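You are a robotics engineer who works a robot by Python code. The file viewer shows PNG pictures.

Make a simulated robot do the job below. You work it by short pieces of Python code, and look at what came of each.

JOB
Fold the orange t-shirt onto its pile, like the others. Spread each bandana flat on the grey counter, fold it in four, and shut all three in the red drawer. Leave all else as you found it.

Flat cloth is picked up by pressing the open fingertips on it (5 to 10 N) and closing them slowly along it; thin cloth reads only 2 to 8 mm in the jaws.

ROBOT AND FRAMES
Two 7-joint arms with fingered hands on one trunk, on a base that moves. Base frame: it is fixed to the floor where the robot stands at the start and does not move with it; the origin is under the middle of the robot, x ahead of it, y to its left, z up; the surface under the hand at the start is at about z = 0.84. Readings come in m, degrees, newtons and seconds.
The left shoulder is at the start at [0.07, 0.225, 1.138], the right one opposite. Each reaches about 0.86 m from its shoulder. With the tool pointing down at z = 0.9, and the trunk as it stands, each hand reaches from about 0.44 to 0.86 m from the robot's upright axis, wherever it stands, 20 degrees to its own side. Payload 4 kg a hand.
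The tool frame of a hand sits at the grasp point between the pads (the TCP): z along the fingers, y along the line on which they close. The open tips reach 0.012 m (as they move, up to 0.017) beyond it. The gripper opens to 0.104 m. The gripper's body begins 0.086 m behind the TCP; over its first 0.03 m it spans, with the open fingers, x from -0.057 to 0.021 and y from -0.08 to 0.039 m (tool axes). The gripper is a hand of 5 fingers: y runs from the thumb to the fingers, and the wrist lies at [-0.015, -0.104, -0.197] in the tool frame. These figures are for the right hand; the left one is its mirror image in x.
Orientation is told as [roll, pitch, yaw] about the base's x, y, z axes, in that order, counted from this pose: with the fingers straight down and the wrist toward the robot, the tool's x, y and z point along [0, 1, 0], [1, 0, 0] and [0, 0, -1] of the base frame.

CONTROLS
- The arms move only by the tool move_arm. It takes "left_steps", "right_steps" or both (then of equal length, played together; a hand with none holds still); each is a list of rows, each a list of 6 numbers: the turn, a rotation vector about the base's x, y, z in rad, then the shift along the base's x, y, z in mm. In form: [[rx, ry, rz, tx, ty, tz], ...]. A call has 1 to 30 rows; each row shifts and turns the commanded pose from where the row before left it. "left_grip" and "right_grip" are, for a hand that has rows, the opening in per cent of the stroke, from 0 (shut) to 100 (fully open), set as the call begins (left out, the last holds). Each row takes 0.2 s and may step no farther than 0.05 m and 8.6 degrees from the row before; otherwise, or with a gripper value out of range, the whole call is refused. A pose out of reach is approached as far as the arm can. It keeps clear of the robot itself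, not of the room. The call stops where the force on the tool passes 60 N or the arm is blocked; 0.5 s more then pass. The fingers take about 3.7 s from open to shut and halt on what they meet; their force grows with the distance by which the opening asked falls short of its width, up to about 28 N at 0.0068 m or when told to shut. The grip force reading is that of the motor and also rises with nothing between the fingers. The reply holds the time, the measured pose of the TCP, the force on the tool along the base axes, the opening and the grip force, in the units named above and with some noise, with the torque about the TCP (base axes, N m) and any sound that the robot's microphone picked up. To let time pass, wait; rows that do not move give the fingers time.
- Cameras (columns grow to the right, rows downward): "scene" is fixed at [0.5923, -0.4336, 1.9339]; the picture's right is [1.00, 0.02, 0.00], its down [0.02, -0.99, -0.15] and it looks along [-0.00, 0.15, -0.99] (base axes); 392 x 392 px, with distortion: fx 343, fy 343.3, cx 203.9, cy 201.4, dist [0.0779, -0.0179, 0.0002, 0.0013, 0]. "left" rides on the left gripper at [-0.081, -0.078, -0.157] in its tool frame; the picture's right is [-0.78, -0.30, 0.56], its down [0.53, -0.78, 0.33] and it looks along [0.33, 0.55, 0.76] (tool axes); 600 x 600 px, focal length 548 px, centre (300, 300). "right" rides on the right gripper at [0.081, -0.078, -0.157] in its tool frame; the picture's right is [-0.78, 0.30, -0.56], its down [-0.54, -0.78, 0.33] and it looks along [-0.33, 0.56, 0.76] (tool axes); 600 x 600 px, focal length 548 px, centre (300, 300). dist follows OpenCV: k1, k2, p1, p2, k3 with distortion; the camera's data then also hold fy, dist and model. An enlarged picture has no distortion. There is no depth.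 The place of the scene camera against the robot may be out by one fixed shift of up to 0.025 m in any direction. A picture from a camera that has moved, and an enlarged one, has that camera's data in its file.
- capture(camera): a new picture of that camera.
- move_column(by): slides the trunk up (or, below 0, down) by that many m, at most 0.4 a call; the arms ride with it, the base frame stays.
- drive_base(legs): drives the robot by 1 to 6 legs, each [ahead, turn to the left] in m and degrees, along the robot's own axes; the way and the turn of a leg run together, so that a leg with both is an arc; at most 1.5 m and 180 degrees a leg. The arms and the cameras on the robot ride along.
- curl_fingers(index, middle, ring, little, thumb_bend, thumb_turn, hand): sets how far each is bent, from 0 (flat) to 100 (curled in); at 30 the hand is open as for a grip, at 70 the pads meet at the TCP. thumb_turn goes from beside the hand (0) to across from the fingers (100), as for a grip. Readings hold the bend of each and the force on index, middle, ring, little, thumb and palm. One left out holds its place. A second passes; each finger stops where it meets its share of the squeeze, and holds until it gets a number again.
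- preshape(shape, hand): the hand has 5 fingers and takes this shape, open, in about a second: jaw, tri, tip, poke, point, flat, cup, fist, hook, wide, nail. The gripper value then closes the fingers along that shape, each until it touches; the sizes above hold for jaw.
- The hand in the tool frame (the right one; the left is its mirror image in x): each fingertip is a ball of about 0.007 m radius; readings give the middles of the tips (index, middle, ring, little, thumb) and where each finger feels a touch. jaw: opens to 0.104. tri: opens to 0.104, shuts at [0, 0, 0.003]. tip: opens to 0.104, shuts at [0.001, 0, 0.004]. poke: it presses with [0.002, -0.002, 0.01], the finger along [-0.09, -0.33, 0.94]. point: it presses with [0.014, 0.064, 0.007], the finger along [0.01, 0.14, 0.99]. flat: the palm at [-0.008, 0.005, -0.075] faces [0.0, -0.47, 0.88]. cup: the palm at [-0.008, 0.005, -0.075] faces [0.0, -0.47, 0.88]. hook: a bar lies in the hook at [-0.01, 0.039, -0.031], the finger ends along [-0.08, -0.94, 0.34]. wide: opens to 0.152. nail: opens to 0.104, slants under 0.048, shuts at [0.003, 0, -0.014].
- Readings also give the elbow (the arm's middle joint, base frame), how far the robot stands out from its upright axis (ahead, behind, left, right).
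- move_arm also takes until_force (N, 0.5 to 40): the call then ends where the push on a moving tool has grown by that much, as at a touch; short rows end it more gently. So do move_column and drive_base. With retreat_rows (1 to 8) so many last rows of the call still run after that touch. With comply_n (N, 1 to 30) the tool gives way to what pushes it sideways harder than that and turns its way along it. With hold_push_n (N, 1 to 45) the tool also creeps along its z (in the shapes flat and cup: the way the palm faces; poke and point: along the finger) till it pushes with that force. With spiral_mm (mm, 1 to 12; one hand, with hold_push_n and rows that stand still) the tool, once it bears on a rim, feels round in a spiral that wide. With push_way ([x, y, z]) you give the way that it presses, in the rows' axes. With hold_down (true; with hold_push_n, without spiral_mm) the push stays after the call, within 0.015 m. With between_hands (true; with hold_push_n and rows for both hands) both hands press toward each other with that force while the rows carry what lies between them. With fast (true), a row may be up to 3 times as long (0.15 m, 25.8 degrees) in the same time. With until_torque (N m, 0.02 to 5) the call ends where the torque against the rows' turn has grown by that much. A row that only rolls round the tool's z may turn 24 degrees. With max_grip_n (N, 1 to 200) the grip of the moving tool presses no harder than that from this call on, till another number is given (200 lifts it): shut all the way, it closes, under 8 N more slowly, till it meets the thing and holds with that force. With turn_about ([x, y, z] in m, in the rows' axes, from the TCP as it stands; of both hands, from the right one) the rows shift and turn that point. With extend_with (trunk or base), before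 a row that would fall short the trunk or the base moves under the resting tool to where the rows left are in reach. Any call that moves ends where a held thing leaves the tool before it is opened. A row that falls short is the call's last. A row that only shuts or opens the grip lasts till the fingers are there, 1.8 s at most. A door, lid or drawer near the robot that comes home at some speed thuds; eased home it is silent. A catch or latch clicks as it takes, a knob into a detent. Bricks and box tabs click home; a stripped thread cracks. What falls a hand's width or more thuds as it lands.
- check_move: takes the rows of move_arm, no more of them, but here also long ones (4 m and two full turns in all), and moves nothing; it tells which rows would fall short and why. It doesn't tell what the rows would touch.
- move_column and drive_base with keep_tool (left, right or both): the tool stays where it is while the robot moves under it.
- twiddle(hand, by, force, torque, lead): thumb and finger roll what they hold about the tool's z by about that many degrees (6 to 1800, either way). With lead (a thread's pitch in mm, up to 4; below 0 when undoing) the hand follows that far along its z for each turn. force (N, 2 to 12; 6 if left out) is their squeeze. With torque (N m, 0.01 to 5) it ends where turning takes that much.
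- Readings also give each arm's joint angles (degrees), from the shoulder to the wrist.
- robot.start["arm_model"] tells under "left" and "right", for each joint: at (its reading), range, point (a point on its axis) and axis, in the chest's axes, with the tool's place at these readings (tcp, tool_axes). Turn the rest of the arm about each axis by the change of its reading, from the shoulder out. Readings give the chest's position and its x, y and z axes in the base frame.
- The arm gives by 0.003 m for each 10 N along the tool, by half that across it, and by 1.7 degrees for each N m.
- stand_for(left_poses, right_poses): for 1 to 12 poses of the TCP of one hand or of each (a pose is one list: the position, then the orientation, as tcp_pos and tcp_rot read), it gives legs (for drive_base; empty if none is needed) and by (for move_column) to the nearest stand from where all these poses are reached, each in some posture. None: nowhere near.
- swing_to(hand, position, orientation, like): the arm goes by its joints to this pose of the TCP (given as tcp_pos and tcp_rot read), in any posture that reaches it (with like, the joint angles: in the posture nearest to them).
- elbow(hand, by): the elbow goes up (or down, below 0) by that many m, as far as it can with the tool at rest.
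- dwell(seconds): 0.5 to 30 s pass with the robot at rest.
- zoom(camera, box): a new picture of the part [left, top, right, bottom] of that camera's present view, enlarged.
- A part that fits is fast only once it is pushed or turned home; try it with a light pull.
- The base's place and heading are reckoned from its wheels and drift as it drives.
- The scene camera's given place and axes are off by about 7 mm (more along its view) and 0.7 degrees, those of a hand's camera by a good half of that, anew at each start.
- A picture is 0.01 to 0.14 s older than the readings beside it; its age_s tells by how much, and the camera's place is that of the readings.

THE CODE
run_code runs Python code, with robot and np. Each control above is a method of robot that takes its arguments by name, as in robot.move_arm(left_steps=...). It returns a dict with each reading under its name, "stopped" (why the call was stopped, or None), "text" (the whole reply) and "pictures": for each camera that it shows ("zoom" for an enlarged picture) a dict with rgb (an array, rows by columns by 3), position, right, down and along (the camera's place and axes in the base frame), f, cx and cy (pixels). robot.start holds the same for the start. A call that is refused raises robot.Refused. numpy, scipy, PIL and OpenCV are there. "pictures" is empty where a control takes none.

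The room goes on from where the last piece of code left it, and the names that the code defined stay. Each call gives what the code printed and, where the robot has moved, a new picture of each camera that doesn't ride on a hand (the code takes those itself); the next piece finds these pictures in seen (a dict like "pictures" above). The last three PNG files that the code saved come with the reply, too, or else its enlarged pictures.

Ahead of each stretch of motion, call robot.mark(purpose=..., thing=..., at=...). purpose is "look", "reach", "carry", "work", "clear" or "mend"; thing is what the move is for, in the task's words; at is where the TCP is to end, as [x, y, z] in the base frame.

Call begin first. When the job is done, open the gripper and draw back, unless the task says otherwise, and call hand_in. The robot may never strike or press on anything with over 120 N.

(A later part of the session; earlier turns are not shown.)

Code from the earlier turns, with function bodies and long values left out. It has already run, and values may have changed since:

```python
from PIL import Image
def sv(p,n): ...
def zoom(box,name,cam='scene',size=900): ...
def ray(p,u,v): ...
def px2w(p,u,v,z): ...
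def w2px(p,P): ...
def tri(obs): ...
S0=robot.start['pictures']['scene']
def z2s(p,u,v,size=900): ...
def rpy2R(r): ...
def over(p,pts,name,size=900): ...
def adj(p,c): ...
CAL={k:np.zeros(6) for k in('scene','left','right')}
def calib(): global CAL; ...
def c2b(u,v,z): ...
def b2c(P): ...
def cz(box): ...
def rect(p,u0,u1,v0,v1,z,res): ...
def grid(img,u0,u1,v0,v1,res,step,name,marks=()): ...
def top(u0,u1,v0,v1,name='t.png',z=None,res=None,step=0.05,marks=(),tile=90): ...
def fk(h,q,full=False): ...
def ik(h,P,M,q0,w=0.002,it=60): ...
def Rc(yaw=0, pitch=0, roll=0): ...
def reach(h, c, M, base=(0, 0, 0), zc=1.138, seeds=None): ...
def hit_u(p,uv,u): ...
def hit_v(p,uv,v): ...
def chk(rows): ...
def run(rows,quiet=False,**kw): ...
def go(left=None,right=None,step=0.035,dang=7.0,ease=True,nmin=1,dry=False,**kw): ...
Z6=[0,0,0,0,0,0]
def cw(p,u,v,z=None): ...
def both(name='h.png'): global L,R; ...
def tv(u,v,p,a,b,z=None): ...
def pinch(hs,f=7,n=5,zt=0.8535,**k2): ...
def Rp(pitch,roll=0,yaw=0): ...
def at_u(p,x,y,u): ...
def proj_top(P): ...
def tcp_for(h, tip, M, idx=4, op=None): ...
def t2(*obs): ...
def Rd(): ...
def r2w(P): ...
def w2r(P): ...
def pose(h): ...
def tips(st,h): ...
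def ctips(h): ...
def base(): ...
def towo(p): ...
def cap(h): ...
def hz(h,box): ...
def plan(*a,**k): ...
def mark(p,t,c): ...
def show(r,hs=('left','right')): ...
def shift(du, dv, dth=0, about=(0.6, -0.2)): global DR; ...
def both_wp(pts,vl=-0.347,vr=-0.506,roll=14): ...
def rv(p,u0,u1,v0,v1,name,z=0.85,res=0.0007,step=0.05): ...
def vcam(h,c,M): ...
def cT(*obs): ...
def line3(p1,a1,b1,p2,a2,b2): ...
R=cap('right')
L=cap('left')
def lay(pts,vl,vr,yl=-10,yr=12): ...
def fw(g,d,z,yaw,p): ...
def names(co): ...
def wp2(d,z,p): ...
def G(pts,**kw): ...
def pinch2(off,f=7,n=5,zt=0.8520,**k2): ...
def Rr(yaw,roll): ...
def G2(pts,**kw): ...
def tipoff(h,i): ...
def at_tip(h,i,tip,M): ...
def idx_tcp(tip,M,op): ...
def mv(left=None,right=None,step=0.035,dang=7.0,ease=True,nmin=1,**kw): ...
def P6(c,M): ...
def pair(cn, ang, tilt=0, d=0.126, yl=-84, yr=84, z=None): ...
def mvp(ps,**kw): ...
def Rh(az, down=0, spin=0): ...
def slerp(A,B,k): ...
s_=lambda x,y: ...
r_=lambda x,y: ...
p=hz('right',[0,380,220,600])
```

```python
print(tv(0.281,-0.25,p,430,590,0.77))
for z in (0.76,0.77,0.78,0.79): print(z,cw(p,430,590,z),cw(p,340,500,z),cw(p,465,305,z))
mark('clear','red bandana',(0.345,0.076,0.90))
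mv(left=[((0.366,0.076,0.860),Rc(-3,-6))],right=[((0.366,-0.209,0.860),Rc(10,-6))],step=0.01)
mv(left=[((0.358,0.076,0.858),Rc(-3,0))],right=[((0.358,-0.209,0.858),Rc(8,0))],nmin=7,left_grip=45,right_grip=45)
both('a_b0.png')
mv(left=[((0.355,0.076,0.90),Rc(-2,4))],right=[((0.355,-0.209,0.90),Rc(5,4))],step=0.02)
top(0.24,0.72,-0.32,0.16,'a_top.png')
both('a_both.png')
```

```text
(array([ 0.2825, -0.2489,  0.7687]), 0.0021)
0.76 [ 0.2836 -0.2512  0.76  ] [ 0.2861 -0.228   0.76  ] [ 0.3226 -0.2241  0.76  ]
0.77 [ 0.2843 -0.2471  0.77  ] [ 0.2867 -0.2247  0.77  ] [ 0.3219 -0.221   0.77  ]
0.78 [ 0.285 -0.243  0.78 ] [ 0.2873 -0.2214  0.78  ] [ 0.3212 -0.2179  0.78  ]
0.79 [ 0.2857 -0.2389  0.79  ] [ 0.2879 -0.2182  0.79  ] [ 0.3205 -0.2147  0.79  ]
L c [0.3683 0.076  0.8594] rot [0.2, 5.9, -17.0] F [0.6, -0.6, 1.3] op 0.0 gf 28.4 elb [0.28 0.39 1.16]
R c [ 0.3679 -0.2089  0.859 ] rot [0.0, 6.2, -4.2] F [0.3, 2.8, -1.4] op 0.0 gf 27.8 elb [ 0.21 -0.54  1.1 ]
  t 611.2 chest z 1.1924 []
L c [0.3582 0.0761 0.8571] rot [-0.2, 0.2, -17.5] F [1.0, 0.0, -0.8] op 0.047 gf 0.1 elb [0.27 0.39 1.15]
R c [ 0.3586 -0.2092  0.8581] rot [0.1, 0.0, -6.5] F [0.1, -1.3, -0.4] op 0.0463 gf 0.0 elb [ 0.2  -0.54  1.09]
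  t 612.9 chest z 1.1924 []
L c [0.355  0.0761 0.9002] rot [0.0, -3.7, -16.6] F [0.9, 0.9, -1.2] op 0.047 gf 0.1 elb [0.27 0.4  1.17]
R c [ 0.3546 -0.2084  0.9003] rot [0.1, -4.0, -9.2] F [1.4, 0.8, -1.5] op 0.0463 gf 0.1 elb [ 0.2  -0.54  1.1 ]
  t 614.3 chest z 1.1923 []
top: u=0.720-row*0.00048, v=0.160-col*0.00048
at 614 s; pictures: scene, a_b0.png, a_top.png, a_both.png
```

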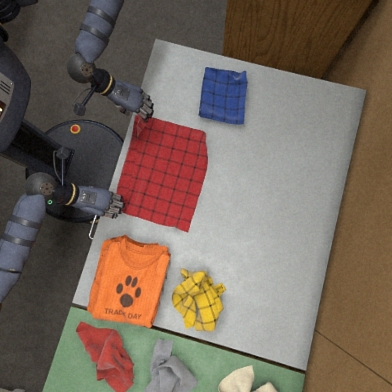

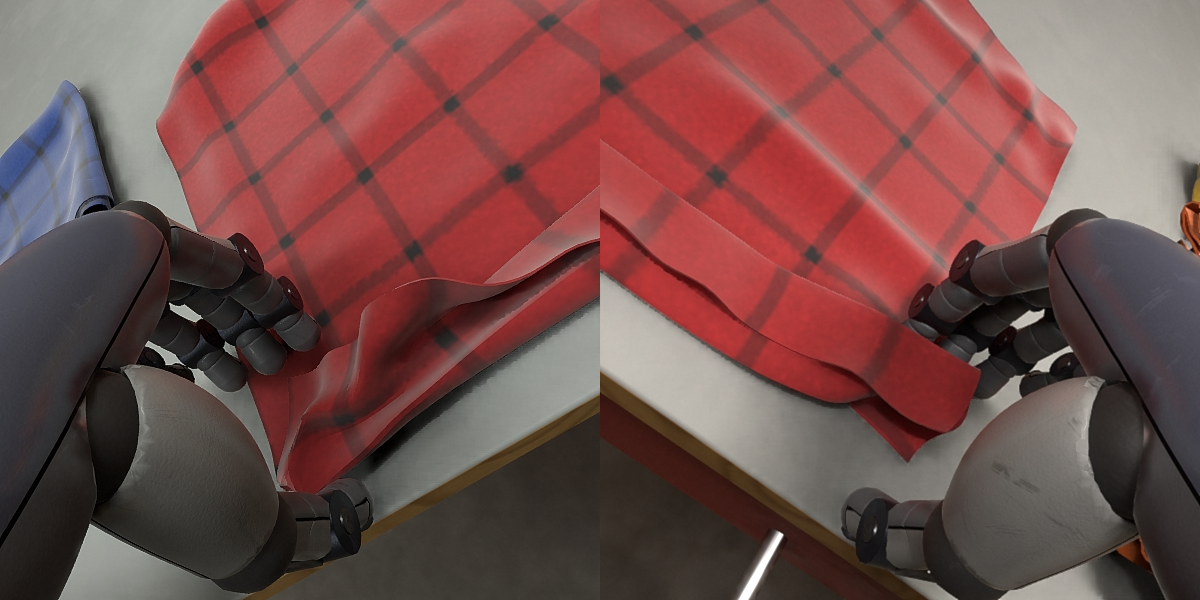

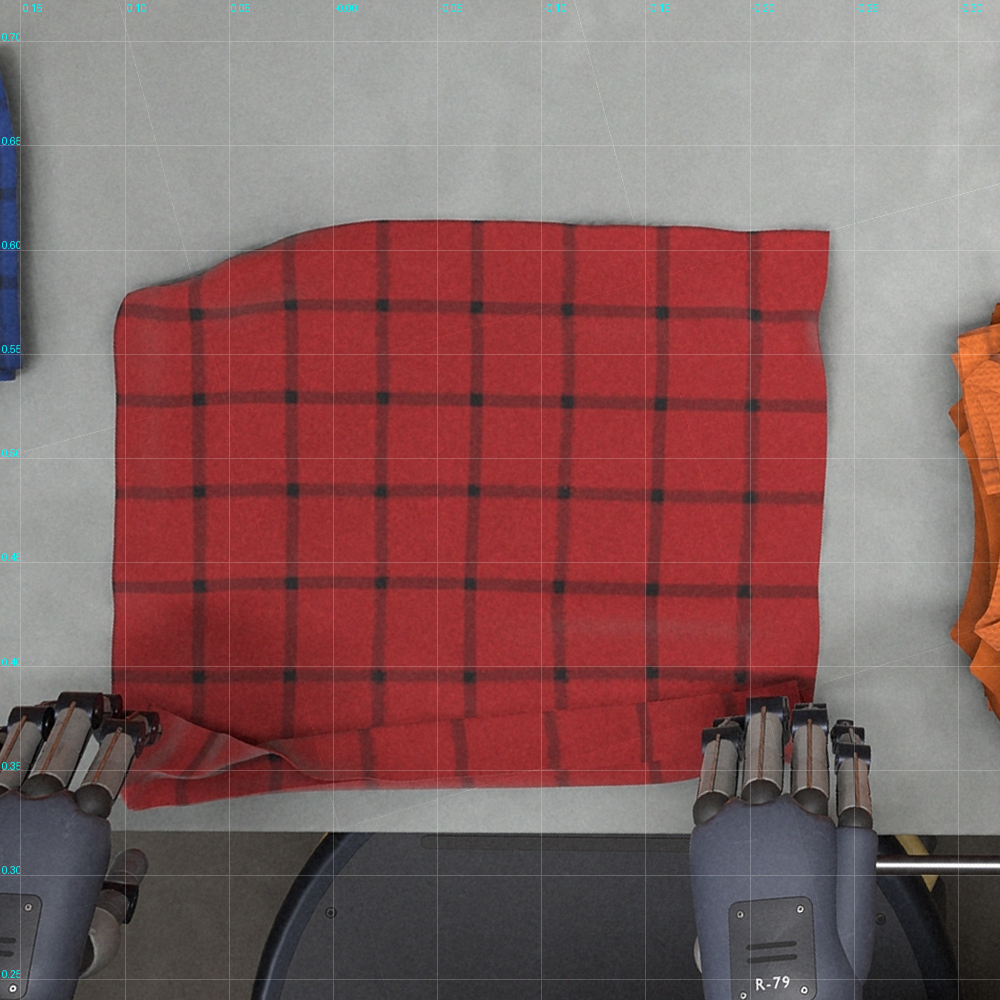

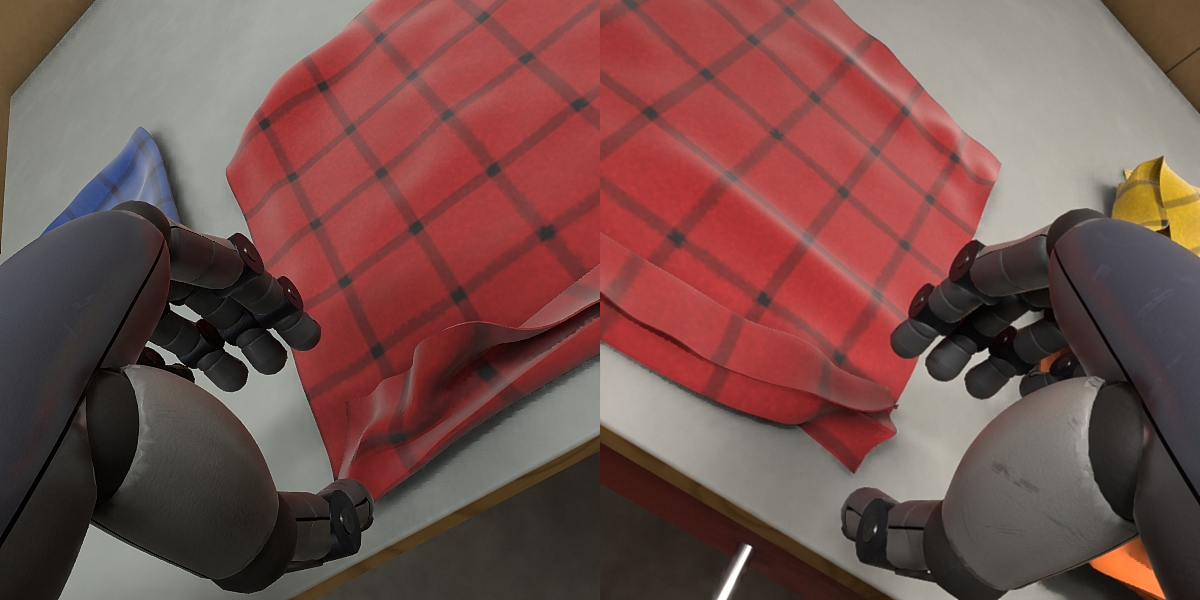

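```python
zl=hz('left',[300,240,600,540]); zr=hz('right',[0,200,320,520])
Image.fromarray(np.hstack([zl['rgb'],zr['rgb']])).save('a_z1.png')
top(0.31,0.43,-0.06,0.13,'a_t2.png')
top(0.31,0.43,-0.25,-0.06,'a_t3.png')
```

```text
top: u=0.430-row*0.00019, v=0.130-col*0.00019
top: u=0.430-row*0.00019, v=-0.060-col*0.00019
at 614 s; pictures: a_z1.png, a_t2.png, a_t3.png
```

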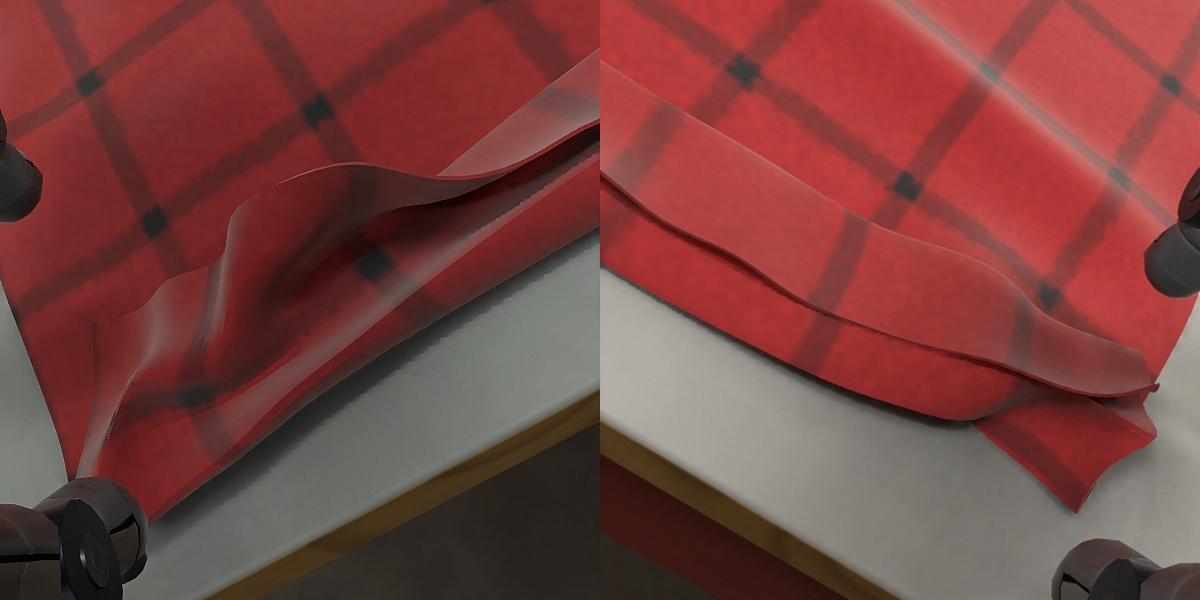

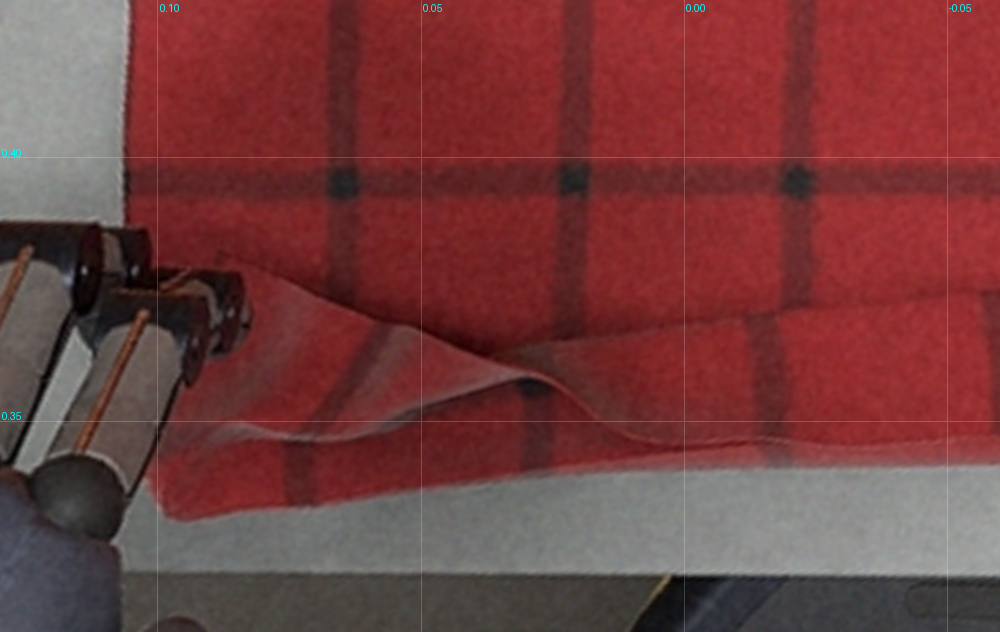

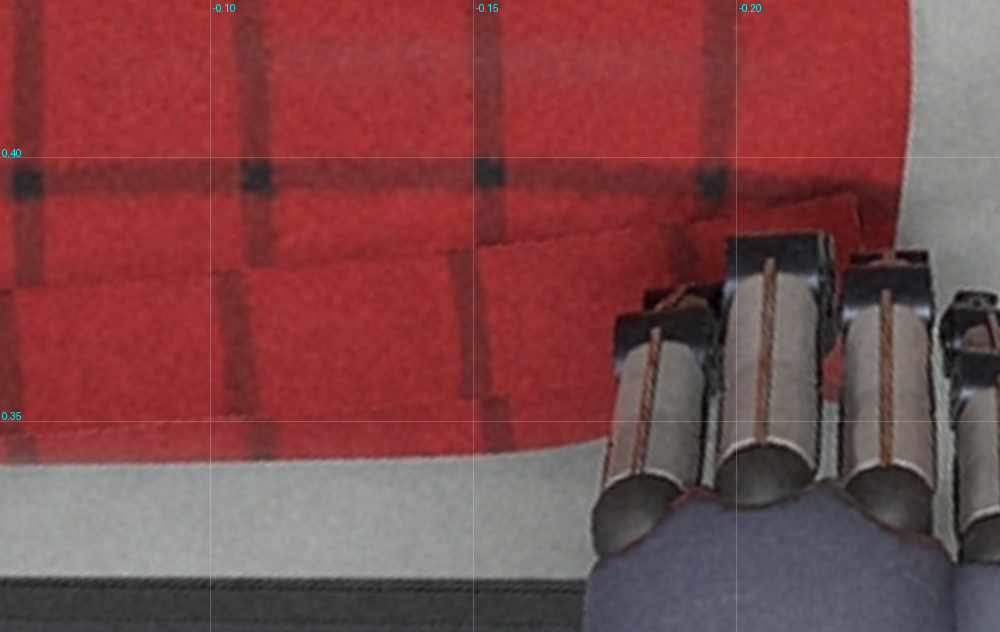

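```python
print('right edge',tv(0.3545,-0.1500,zr,218,312),tv(0.3505,-0.1065,zr,32,197))
print('right crease',tv(0.382,-0.1475,zr,258,215),tv(0.378,-0.1035,zr,52,98),tv(0.387,-0.1895,zr,428,307),tv(0.392,-0.2225,zr,543,351))
print('right low fold',tv(0.344,-0.1555,zr,200,368))
for z in (0.845,0.855,0.865,0.875): print(z,'corner',cw(zr,557,387,z),'edge@line',cw(zr,418,365,z),'low tip',cw(zr,477,512,z),cw(zr,555,437,z),cw(zr,375,425,z))
print('left corner',tv(0.381,0.088,zl,93,322),'edge@line1',tv(0.368,0.057,zl,222,257),'edge@line2',tv(0.359,0.028,zl,360,163),'edge@line3',tv(0.346,-0.017,zl,545,155))
print('left dot',tv(0.3465,0.071,zl,193,398),tv(0.3565,0.0285,zl,372,263),'fold',tv(0.334,0.073,zl,225,470),tv(0.3405,0.028,zl,450,320))
z2=hz('right',[170,330,320,480]); z3=hz('left',[320,300,520,500])
Image.fromarray(np.hstack([z3['rgb'],z2['rgb']])).save('a_z1.png')
```

```text
right edge (array([ 0.3567, -0.1515,  0.848 ]), 0.0006) (array([ 0.3537, -0.1095,  0.8509]), 0.0013)
right crease (array([ 0.383 , -0.1478,  0.8434]), 0.0001) (array([ 0.3783, -0.1016,  0.8414]), 0.0021) (array([ 0.3882, -0.1909,  0.846 ]), 0.001) (array([ 0.3946, -0.2227,  0.8493]), 0.0003)
right low fold (array([ 0.3456, -0.1559,  0.8452]), 0.0002)
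0.845 corner [ 0.3914 -0.2317  0.845 ] edge@line [ 0.3743 -0.1966  0.845 ] low tip [ 0.3526 -0.2246  0.845 ] [ 0.3795 -0.2362  0.845 ] [ 0.3564 -0.194   0.845 ]
0.855 corner [ 0.3851 -0.2268  0.855 ] edge@line [ 0.3689 -0.1934  0.855 ] low tip [ 0.3482 -0.2201  0.855 ] [ 0.3738 -0.2311  0.855 ] [ 0.3518 -0.191   0.855 ]
0.865 corner [ 0.3789 -0.222   0.865 ] edge@line [ 0.3634 -0.1903  0.865 ] low tip [ 0.3439 -0.2156  0.865 ] [ 0.3682 -0.226   0.865 ] [ 0.3473 -0.188   0.865 ]
0.875 corner [ 0.3726 -0.2171  0.875 ] edge@line [ 0.358  -0.1871  0.875 ] low tip [ 0.3395 -0.2111  0.875 ] [ 0.3625 -0.221   0.875 ] [ 0.3427 -0.185   0.875 ]
left corner (array([0.3818, 0.0868, 0.8425]), 0.0003) edge@line1 (array([0.3721, 0.0511, 0.8542]), 0.0015) edge@line2 (array([0.3666, 0.0177, 0.8675]), 0.0026) edge@line3 (array([ 0.3521, -0.0157,  0.8549]), 0.0051)
left dot (array([0.3501, 0.0678, 0.8523]), 0.0007) (array([0.358 , 0.0263, 0.8455]), 0.0006) fold (array([0.3364, 0.0704, 0.8476]), 0.0002) (array([0.3417, 0.0226, 0.8461]), 0.0037)
at 614 s; pictures: a_z1.png
```

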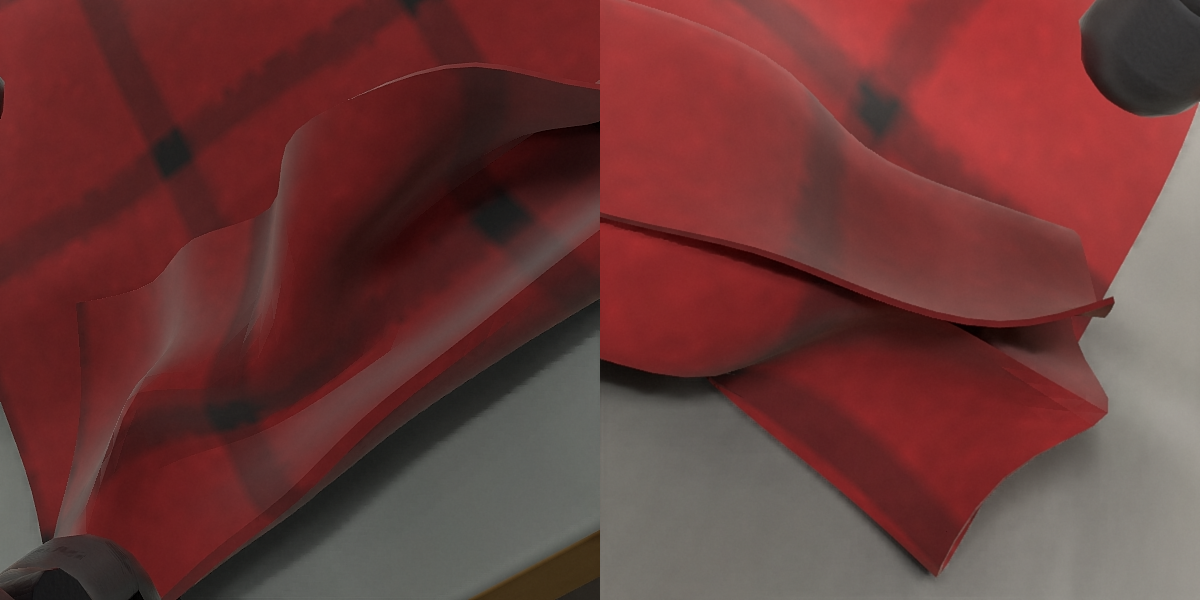

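```python
ML=Rc(-20,-26); MR=Rc(20,20)
print(ctips('left').round(4),pose('left')[0])
cl=tcp_for('left',(0.393,0.046,0.8535),ML,0,45); cr=tcp_for('right',(0.350,-0.211,0.860),MR,4,40)
print(cl,cr)
go(left=[((cl[0],cl[1],0.885),ML),(tuple(cl),ML)],right=[((cr[0]-0.004,cr[1],0.885),MR),(tuple(cr),MR)],step=0.015,dry=True)
mark('reach','red bandana',cl)
mv(left=[((cl[0],cl[1],0.885),ML),(tuple(cl),ML)],right=[((cr[0]-0.004,cr[1],0.885),MR),(tuple(cr),MR)],step=0.015,right_grip=40)
print(ctips('left').round(4)); print(ctips('right').round(4))
both('a_both.png')
zl=hz('left',[220,260,460,500]); zr=hz('right',[140,280,380,520])
Image.fromarray(np.hstack([zl['rgb'],zr['rgb']])).save('a_z1.png')
```

```text
[[0.3862 0.0694 0.8982]
 [0.3856 0.0858 0.898 ]
 [0.3867 0.102  0.9016]
 [0.3886 0.1173 0.9151]
 [0.3229 0.0768 0.8954]] [0.35501228 0.07610633 0.9002    ]
[0.36769485 0.05254988 0.87064084] [ 0.37402535 -0.20225549  0.87249825]
8 rows every row is in reach
left fingertips at the last pose, as now bent (base frame): [[0.397, -0.059, 0.854], [0.406, -0.045, 0.855], [0.417, -0.033, 0.857], [0.432, -0.024, 0.868], [0.354, -0.023, 0.883]]
right fingertips at the last pose, as now bent (base frame): [[0.351, -0.279, 0.879], [0.354, -0.296, 0.879], [0.354, -0.313, 0.883], [0.353, -0.328, 0.895], [0.294, -0.291, 0.859]]
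L c [0.3673 0.0526 0.8712] rot [0.0, 25.8, -34.1] F [-0.3, 0.0, 1.7] op 0.047 gf 0.1 elb [0.3  0.36 1.19]
R c [ 0.3742 -0.2027  0.8721] rot [0.1, -20.1, 5.6] F [-2.5, -1.1, -2.1] op 0.042 gf 0.0 elb [ 0.15 -0.57  1.1 ]
  t 616.4 chest z 1.1947 []
[[0.3902 0.0385 0.854 ]
 [0.3947 0.0543 0.8545]
 [0.4022 0.0688 0.8573]
 [0.4147 0.0807 0.8684]
 [0.3385 0.0623 0.8829]]
[[ 0.398  -0.1872  0.8779]
 [ 0.4044 -0.2038  0.8781]
 [ 0.4088 -0.2193  0.882 ]
 [ 0.4114 -0.2355  0.8932]
 [ 0.3491 -0.2117  0.86  ]]
at 616 s; pictures: scene, a_both.png, a_z1.png
```

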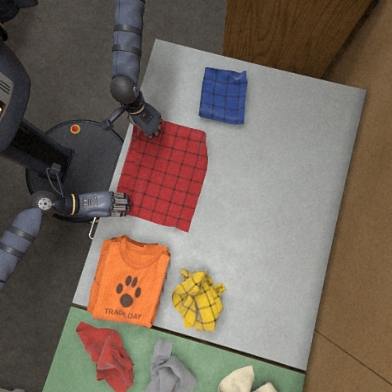

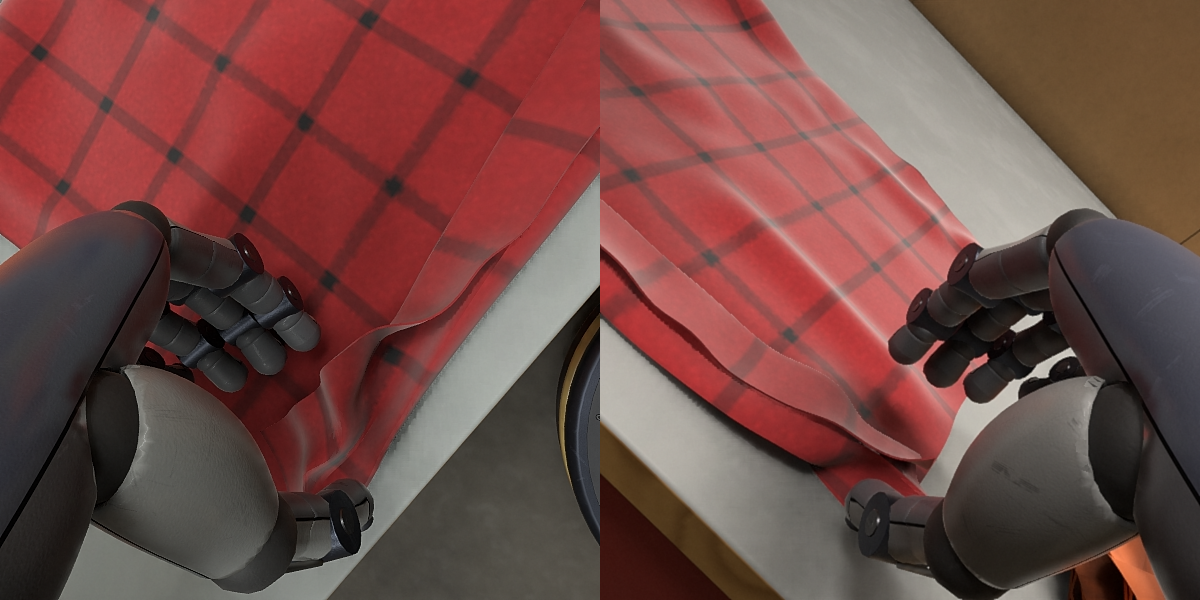

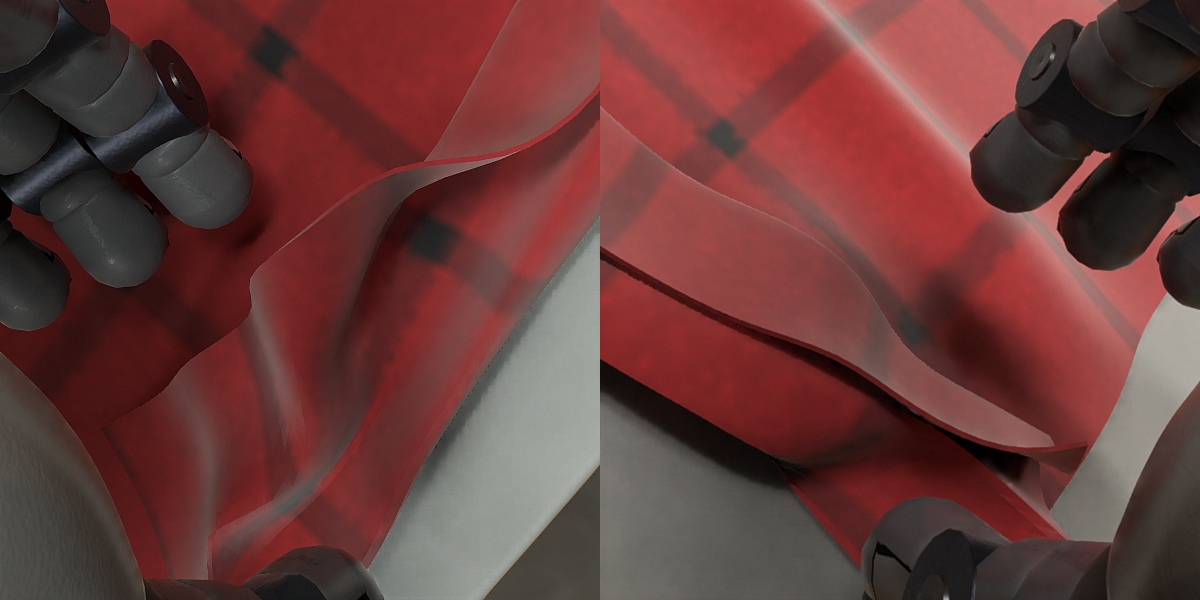

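```python
print('R corner',t2((z2,513,298),(zr,487,445)),'edge@line',t2((z2,215,268),(zr,275,378)),'dot',t2((z2,278,110),(zr,310,325)),'kink',t2((z2,110,378),(zr,180,467)))
print('L kink',t2((z3,290,145),(zl,252,275)),'line1',t2((z3,272,200),(zl,250,315)),'hump',t2((z3,188,243),(zl,175,378)),'corner',t2((z3,79,304),(zl,103,429)),'line2',t2((z3,480,65),(zl,490,160)),'dot',t2((z3,500,218),(zl,432,242)),t2((z3,232,413),(zl,298,497)))
```

```text
R corner (array([ 0.3818, -0.2238,  0.8622]), array([0.0003, 0.0003])) edge@line (array([ 0.3676, -0.1939,  0.8561]), array([0., 0.])) dot (array([ 0.3972, -0.1968,  0.8407]), array([0.0001, 0.0001])) kink (array([ 0.3584, -0.1937,  0.8407]), array([0.0003, 0.0003]))
L kink (array([0.3746, 0.0423, 0.8608]), array([0.0002, 0.0002])) line1 (array([0.3723, 0.0494, 0.855 ]), array([0.0002, 0.0002])) hump (array([0.3755, 0.0647, 0.8531]), array([0.0015, 0.0015])) corner (array([0.3829, 0.0877, 0.8404]), array([0.0003, 0.0003])) line2 (array([0.3572, 0.0093, 0.8809]), array([0.0048, 0.0048])) dot (array([0.359 , 0.0264, 0.8418]), array([0.0002, 0.0002])) (array([0.3506, 0.068 , 0.8517]), array([0.0001, 0.0001]))
at 616 s; pictures: none, as the robot has not moved
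```

```python
MR2=Rc(20,12)
l=[at_tip('left',0,t,ML) for t in [(0.384,0.040,0.8508),(0.374,0.043,0.8505),(0.369,0.046,0.8515)]]
r=[at_tip('right',4,t,M) for t,M in [((0.361,-0.216,0.8535),MR),((0.373,-0.213,0.8532),MR),((0.379,-0.210,0.856),Rc(20,16))]]
mv(left=l,right=r,step=0.005)
print(ctips('left').round(4)); print(ctips('right').round(4))
both('a_both.png')
zl=hz('left',[220,260,460,500]); zr=hz('right',[140,320,380,560])
Image.fromarray(np.hstack([zl['rgb'],zr['rgb']])).save('a_z1.png')
```

```text
L c [0.3468 0.0598 0.8683] rot [0.0, 25.7, -34.1] F [0.4, 1.1, -0.1] op 0.047 gf 0.0 elb [0.3  0.37 1.19]
R c [ 0.405  -0.2002  0.8665] rot [0.0, -16.2, 5.7] F [-0.4, -1.0, -1.4] op 0.042 gf 0.1 elb [ 0.18 -0.56  1.1 ]
  t 618.7 chest z 1.1893 []
[[0.3697 0.0457 0.8512]
 [0.3742 0.0615 0.8516]
 [0.3818 0.076  0.8544]
 [0.3942 0.0879 0.8656]
 [0.318  0.0695 0.8799]]
[[ 0.4291 -0.1845  0.8704]
 [ 0.4356 -0.2011  0.8706]
 [ 0.4403 -0.2165  0.8746]
 [ 0.4435 -0.2325  0.886 ]
 [ 0.3792 -0.2095  0.8562]]
at 619 s; pictures: scene, a_both.png, a_z1.png
```

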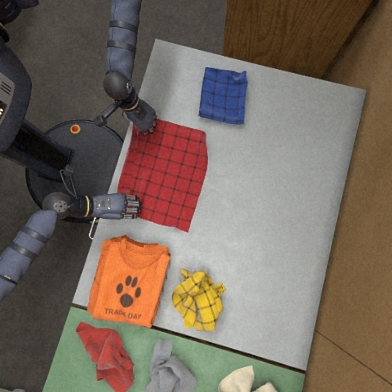

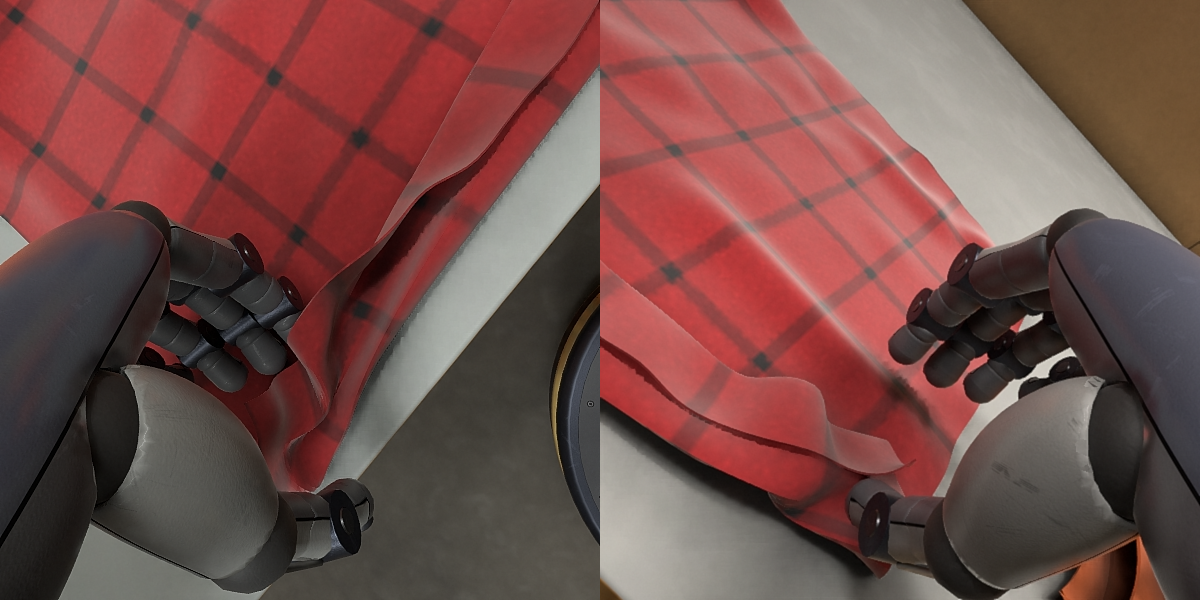

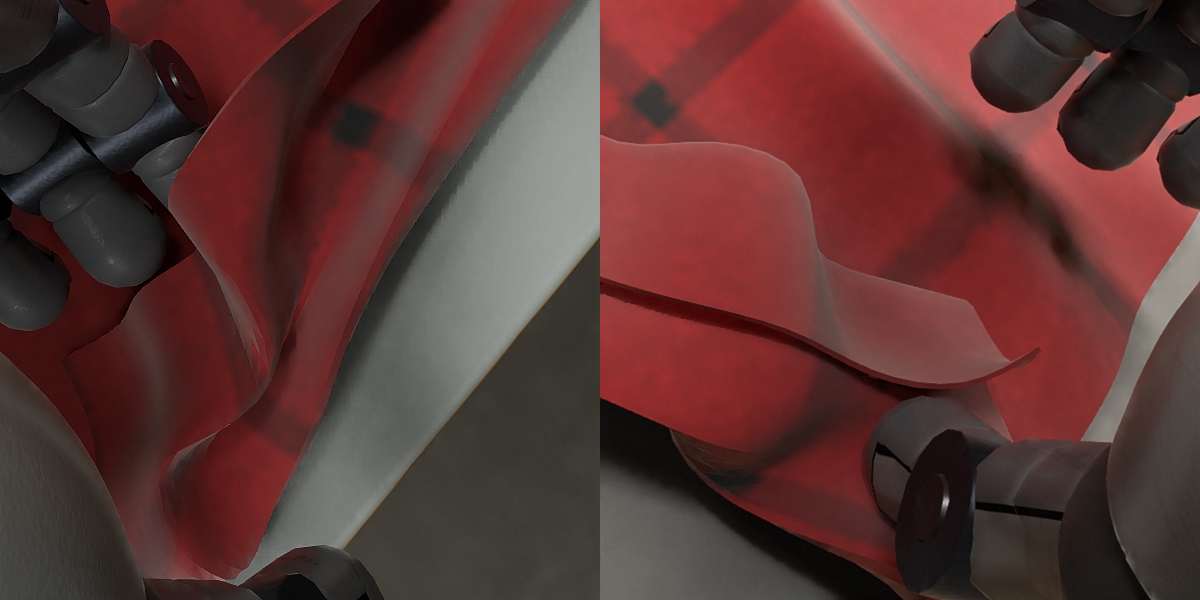

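```python
S=adj(S0,CAL['scene'])
for z in (0.845,0.85,0.855,0.86,0.865,0.87): print(z,'corner',cw(zr,437,350,z),'edge mid',cw(zr,320,386,z),'edge line',cw(zr,222,340,z),'crease end',cw(zr,367,298,z),'crease line',cw(zr,222,258,z),'hump',cw(zr,195,168,z))
print(w2px(zr,c2b(*ctips('right')[4])))
top(0.31,0.50,-0.27,-0.08,'a_t3.png')
```

```text
0.845 corner [ 0.416  -0.2202  0.845 ] edge mid [ 0.3949 -0.2074  0.845 ] edge line [ 0.3884 -0.1923  0.845 ] crease end [ 0.413  -0.2063  0.845 ] crease line [ 0.3983 -0.1852  0.845 ] hump [ 0.4064 -0.1738  0.845 ]
0.85 corner [ 0.4111 -0.2182  0.85  ] edge mid [ 0.3907 -0.2059  0.85  ] edge line [ 0.3844 -0.1912  0.85  ] crease end [ 0.4082 -0.2048  0.85  ] crease line [ 0.394  -0.1844  0.85  ] hump [ 0.4018 -0.1733  0.85  ]
0.855 corner [ 0.4062 -0.2162  0.855 ] edge mid [ 0.3865 -0.2043  0.855 ] edge line [ 0.3804 -0.1901  0.855 ] crease end [ 0.4034 -0.2032  0.855 ] crease line [ 0.3897 -0.1835  0.855 ] hump [ 0.3972 -0.1728  0.855 ]
0.86 corner [ 0.4013 -0.2142  0.86  ] edge mid [ 0.3823 -0.2027  0.86  ] edge line [ 0.3764 -0.1891  0.86  ] crease end [ 0.3986 -0.2017  0.86  ] crease line [ 0.3853 -0.1827  0.86  ] hump [ 0.3926 -0.1724  0.86  ]
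0.865 corner [ 0.3964 -0.2122  0.865 ] edge mid [ 0.3781 -0.2011  0.865 ] edge line [ 0.3724 -0.188   0.865 ] crease end [ 0.3938 -0.2002  0.865 ] crease line [ 0.381  -0.1819  0.865 ] hump [ 0.388  -0.1719  0.865 ]
0.87 corner [ 0.3914 -0.2102  0.87  ] edge mid [ 0.3739 -0.1996  0.87  ] edge line [ 0.3684 -0.1869  0.87  ] crease end [ 0.389  -0.1986  0.87  ] crease line [ 0.3767 -0.181   0.87  ] hump [ 0.3835 -0.1715  0.87  ]
[328.81905464 451.49156893]
top: u=0.500-row*0.00019, v=-0.080-col*0.00019
at 619 s; pictures: a_t3.png
```

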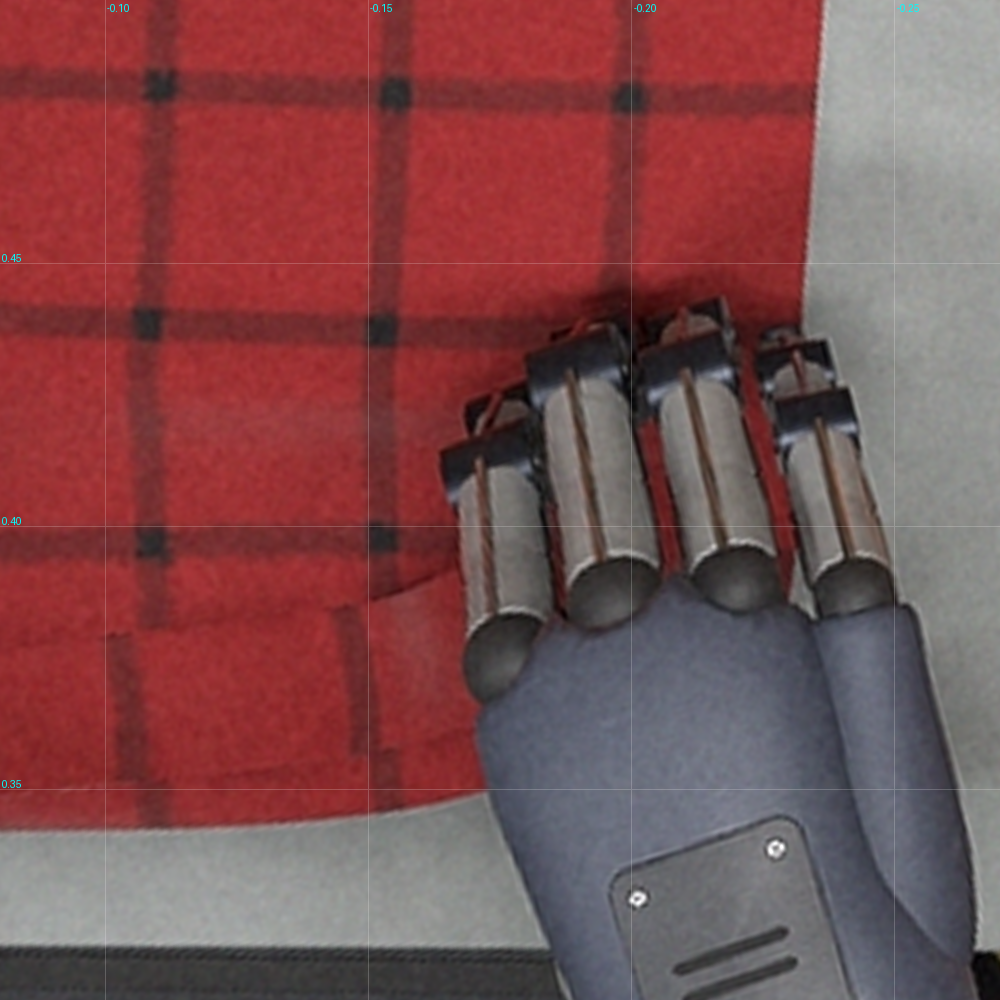

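```python
MR3=Rc(22,10); ML3=Rc(-20,-20)
cl=tcp_for('left',(0.366,0.051,0.8555),ML3,0,0); cr=tcp_for('right',(0.383,-0.205,0.855),MR3,4,0)
print(cl,cr)
mv(left=[(tuple(cl),ML3)],right=[(tuple(cr),MR3)],nmin=8,ease=False,left_grip=0,right_grip=0)
show(robot.move_arm(left_steps=[Z6]*2,right_steps=[Z6]*2))
print(ctips('left').round(4)); print(ctips('right').round(4))
both('a_both.png')
zl=hz('left',[240,280,480,520]); zr=hz('right',[160,300,400,540])
Image.fromarray(np.hstack([zl['rgb'],zr['rgb']])).save('a_z1.png')
```

```text
[0.35980786 0.05059331 0.86182392] [ 0.38936522 -0.20242828  0.85925678]
L c [0.3589 0.051  0.8617] rot [0.2, 20.5, -34.4] F [2.4, 2.9, 2.6] op 0.0 gf 0.0 elb [0.3  0.37 1.18]
R c [ 0.3888 -0.2032  0.8589] rot [-0.4, -9.8, 7.7] F [-0.9, -1.7, 0.0] op 0.0 gf 4.1 elb [ 0.18 -0.56  1.1 ]
  t 620.7 chest z 1.1896 []
L c [0.359  0.051  0.8618] rot [0.2, 20.5, -34.4] F [-0.5, 1.9, 1.1] op 0.0 gf 28.1 elb [0.3  0.37 1.18]
R c [ 0.389  -0.2033  0.8589] rot [-0.4, -9.8, 7.7] F [-1.2, -2.0, -0.7] op 0.0 gf 27.7 elb [ 0.18 -0.56  1.1 ]
  t 621.6 chest z 1.1896 []
[[0.3586 0.045  0.8548]
 [0.3627 0.0609 0.8576]
 [0.3686 0.0769 0.8607]
 [0.3793 0.0902 0.8723]
 [0.3585 0.0513 0.8584]]
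[[ 0.3858 -0.1979  0.8565]
 [ 0.3937 -0.2121  0.8557]
 [ 0.3998 -0.2298  0.859 ]
 [ 0.4043 -0.243   0.8711]
 [ 0.3905 -0.205   0.8588]]
at 622 s; pictures: scene, a_both.png, a_z1.png
```

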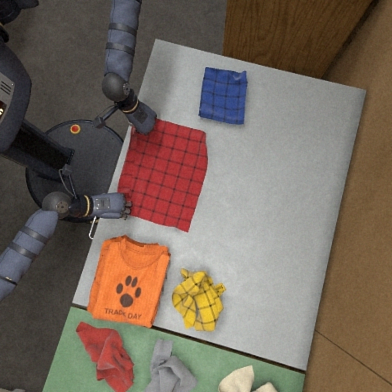

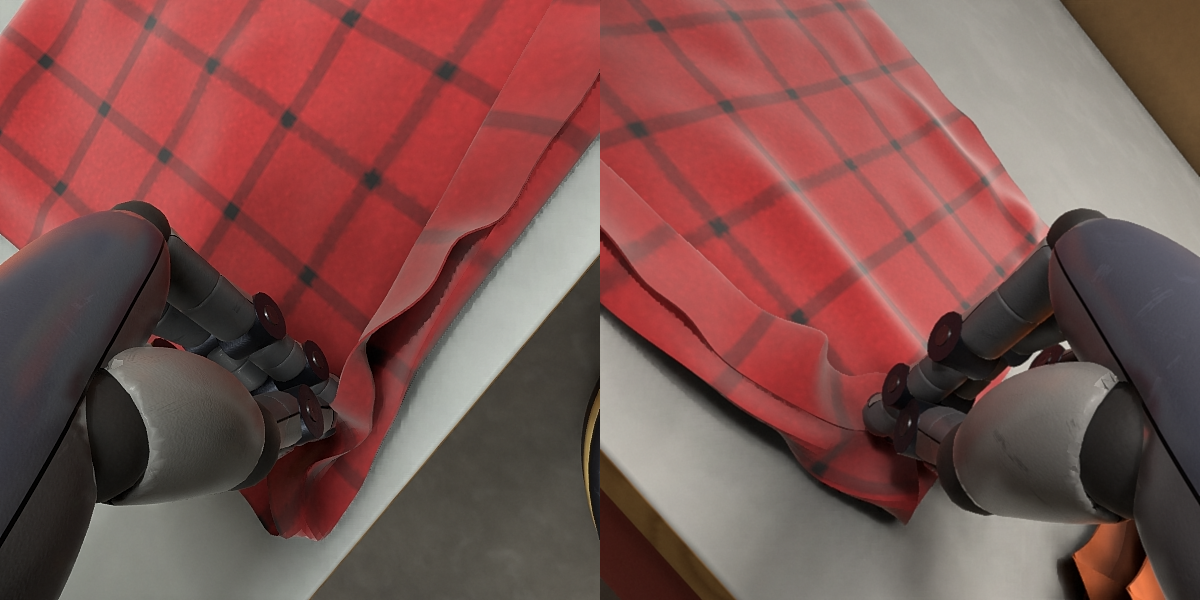

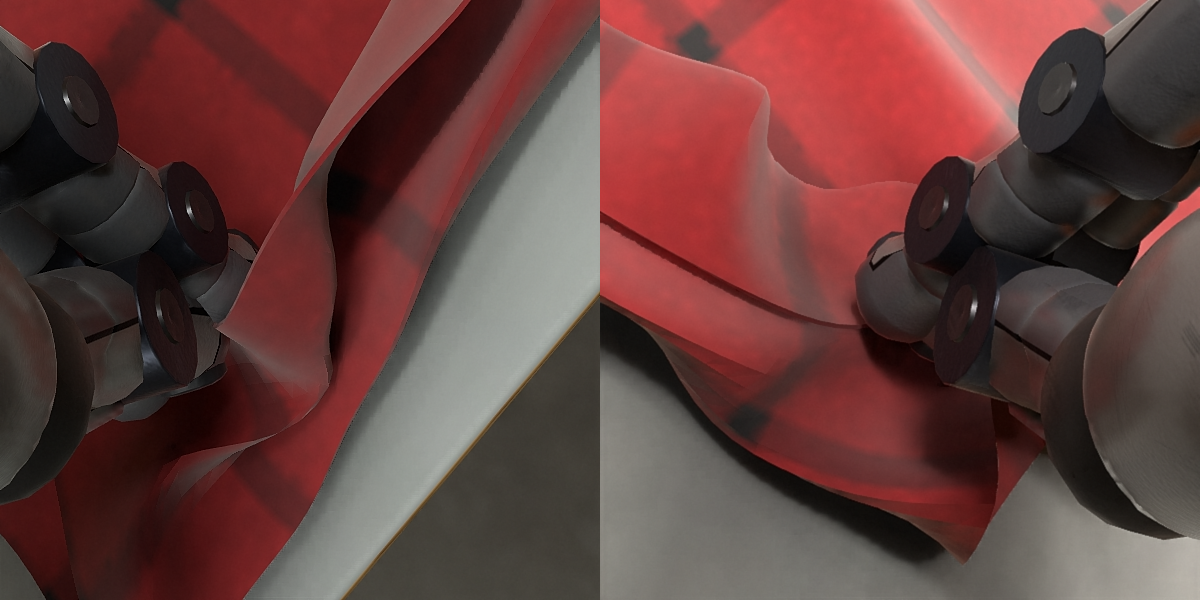

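```python
mark('work','red bandana',(0.59,0.055,0.87))
mv(left=[((0.362,0.052,0.897),Rc(-15,-14))],right=[((0.386,-0.205,0.895),Rc(18,2))],step=0.012)
both('a_both.png')
zl=hz('left',[240,280,480,520]); zr=hz('right',[160,300,400,540])
Image.fromarray(np.hstack([zl['rgb'],zr['rgb']])).save('a_z1.png')
```

```text
L c [0.3629 0.0516 0.8974] rot [0.0, 13.8, -29.4] F [0.6, 1.1, -0.6] op 0.0 gf 27.9 elb [0.29 0.38 1.19]
R c [ 0.3855 -0.2049  0.8951] rot [0.3, -2.2, 4.0] F [1.2, -1.5, 0.9] op 0.0 gf 2.9 elb [ 0.2  -0.55  1.13]
  t 623.8 chest z 1.1921 []
at 624 s; pictures: scene, a_both.png, a_z1.png
```

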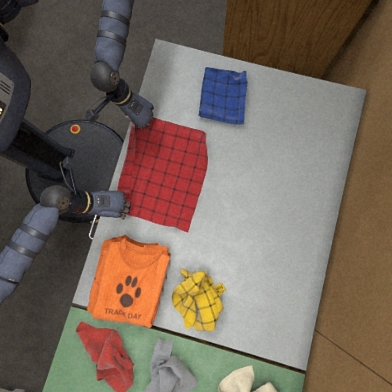

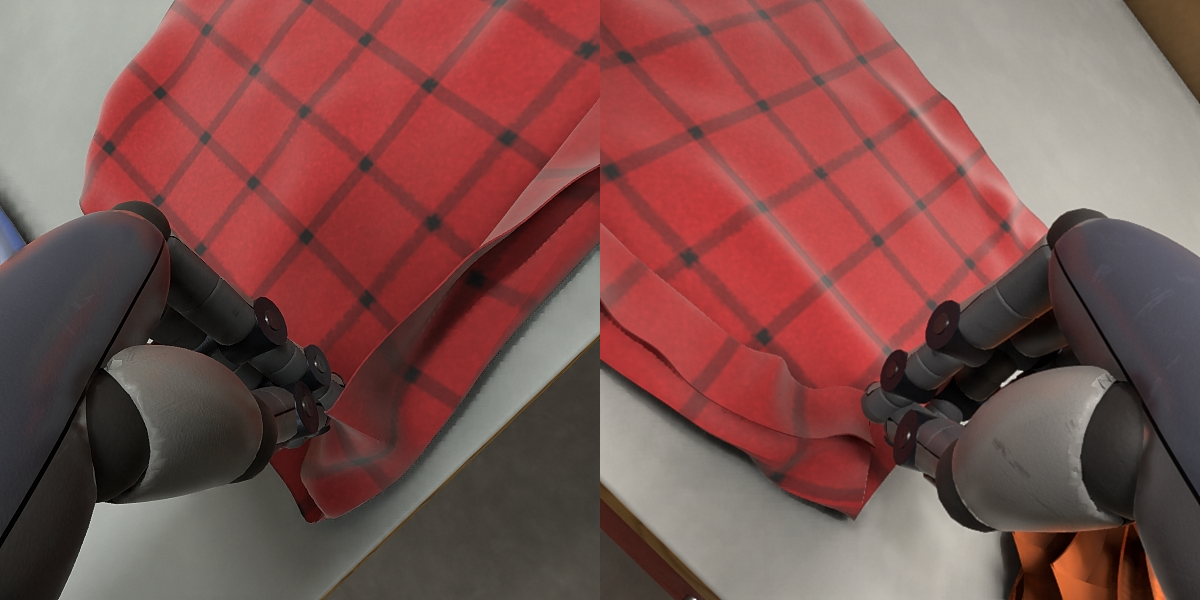

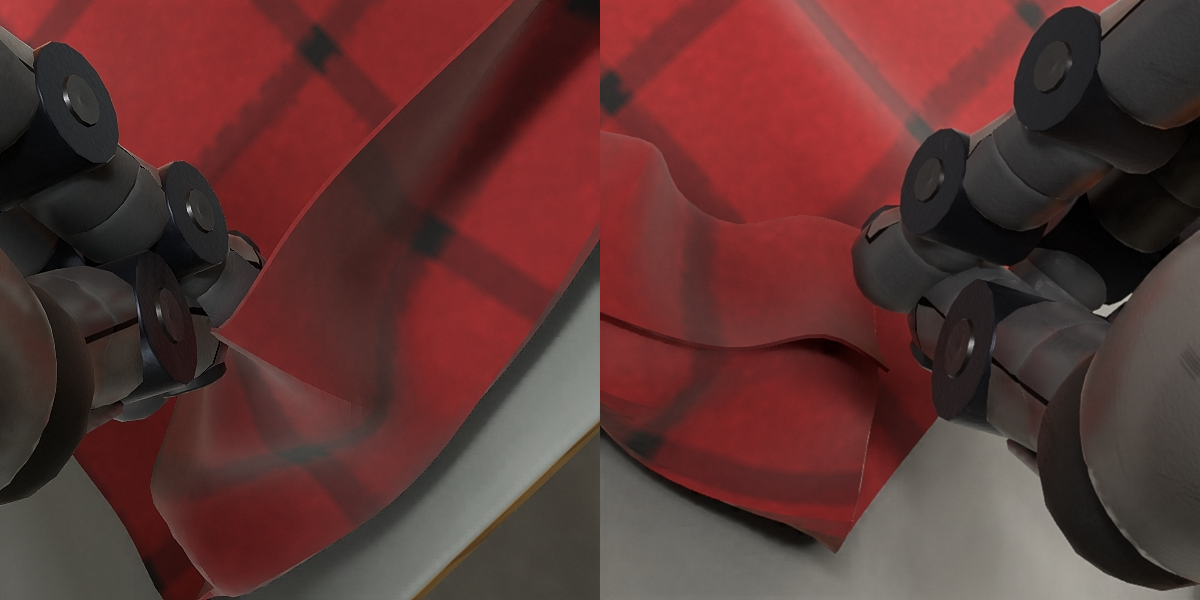

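```python
mark('mend','red bandana',(0.40,0.058,0.975))
mv(left=[((0.372,0.054,0.94),Rc(-10,-8)),((0.395,0.058,0.972),Rc(-5,-5))],right=[((0.383,-0.205,0.903),Rc(14,0)),((0.380,-0.205,0.908),Rc(10,0))],step=0.015,right_grip=45)
both('a_both.png')
top(0.26,0.68,-0.28,0.14,'a_top.png')
```

```text
L c [0.3944 0.0591 0.9721] rot [0.1, 5.1, -19.0] F [0.2, 0.1, -0.4] op 0.0 gf 27.8 elb [0.28 0.39 1.23]
R c [ 0.3807 -0.2054  0.9075] rot [0.0, 0.2, -4.2] F [1.9, -1.9, 0.4] op 0.0456 gf 0.0 elb [ 0.21 -0.54  1.13]
  t 625.9 chest z 1.1947 []
top: u=0.680-row*0.00042, v=0.140-col*0.00042
at 626 s; pictures: scene, a_both.png, a_top.png
```

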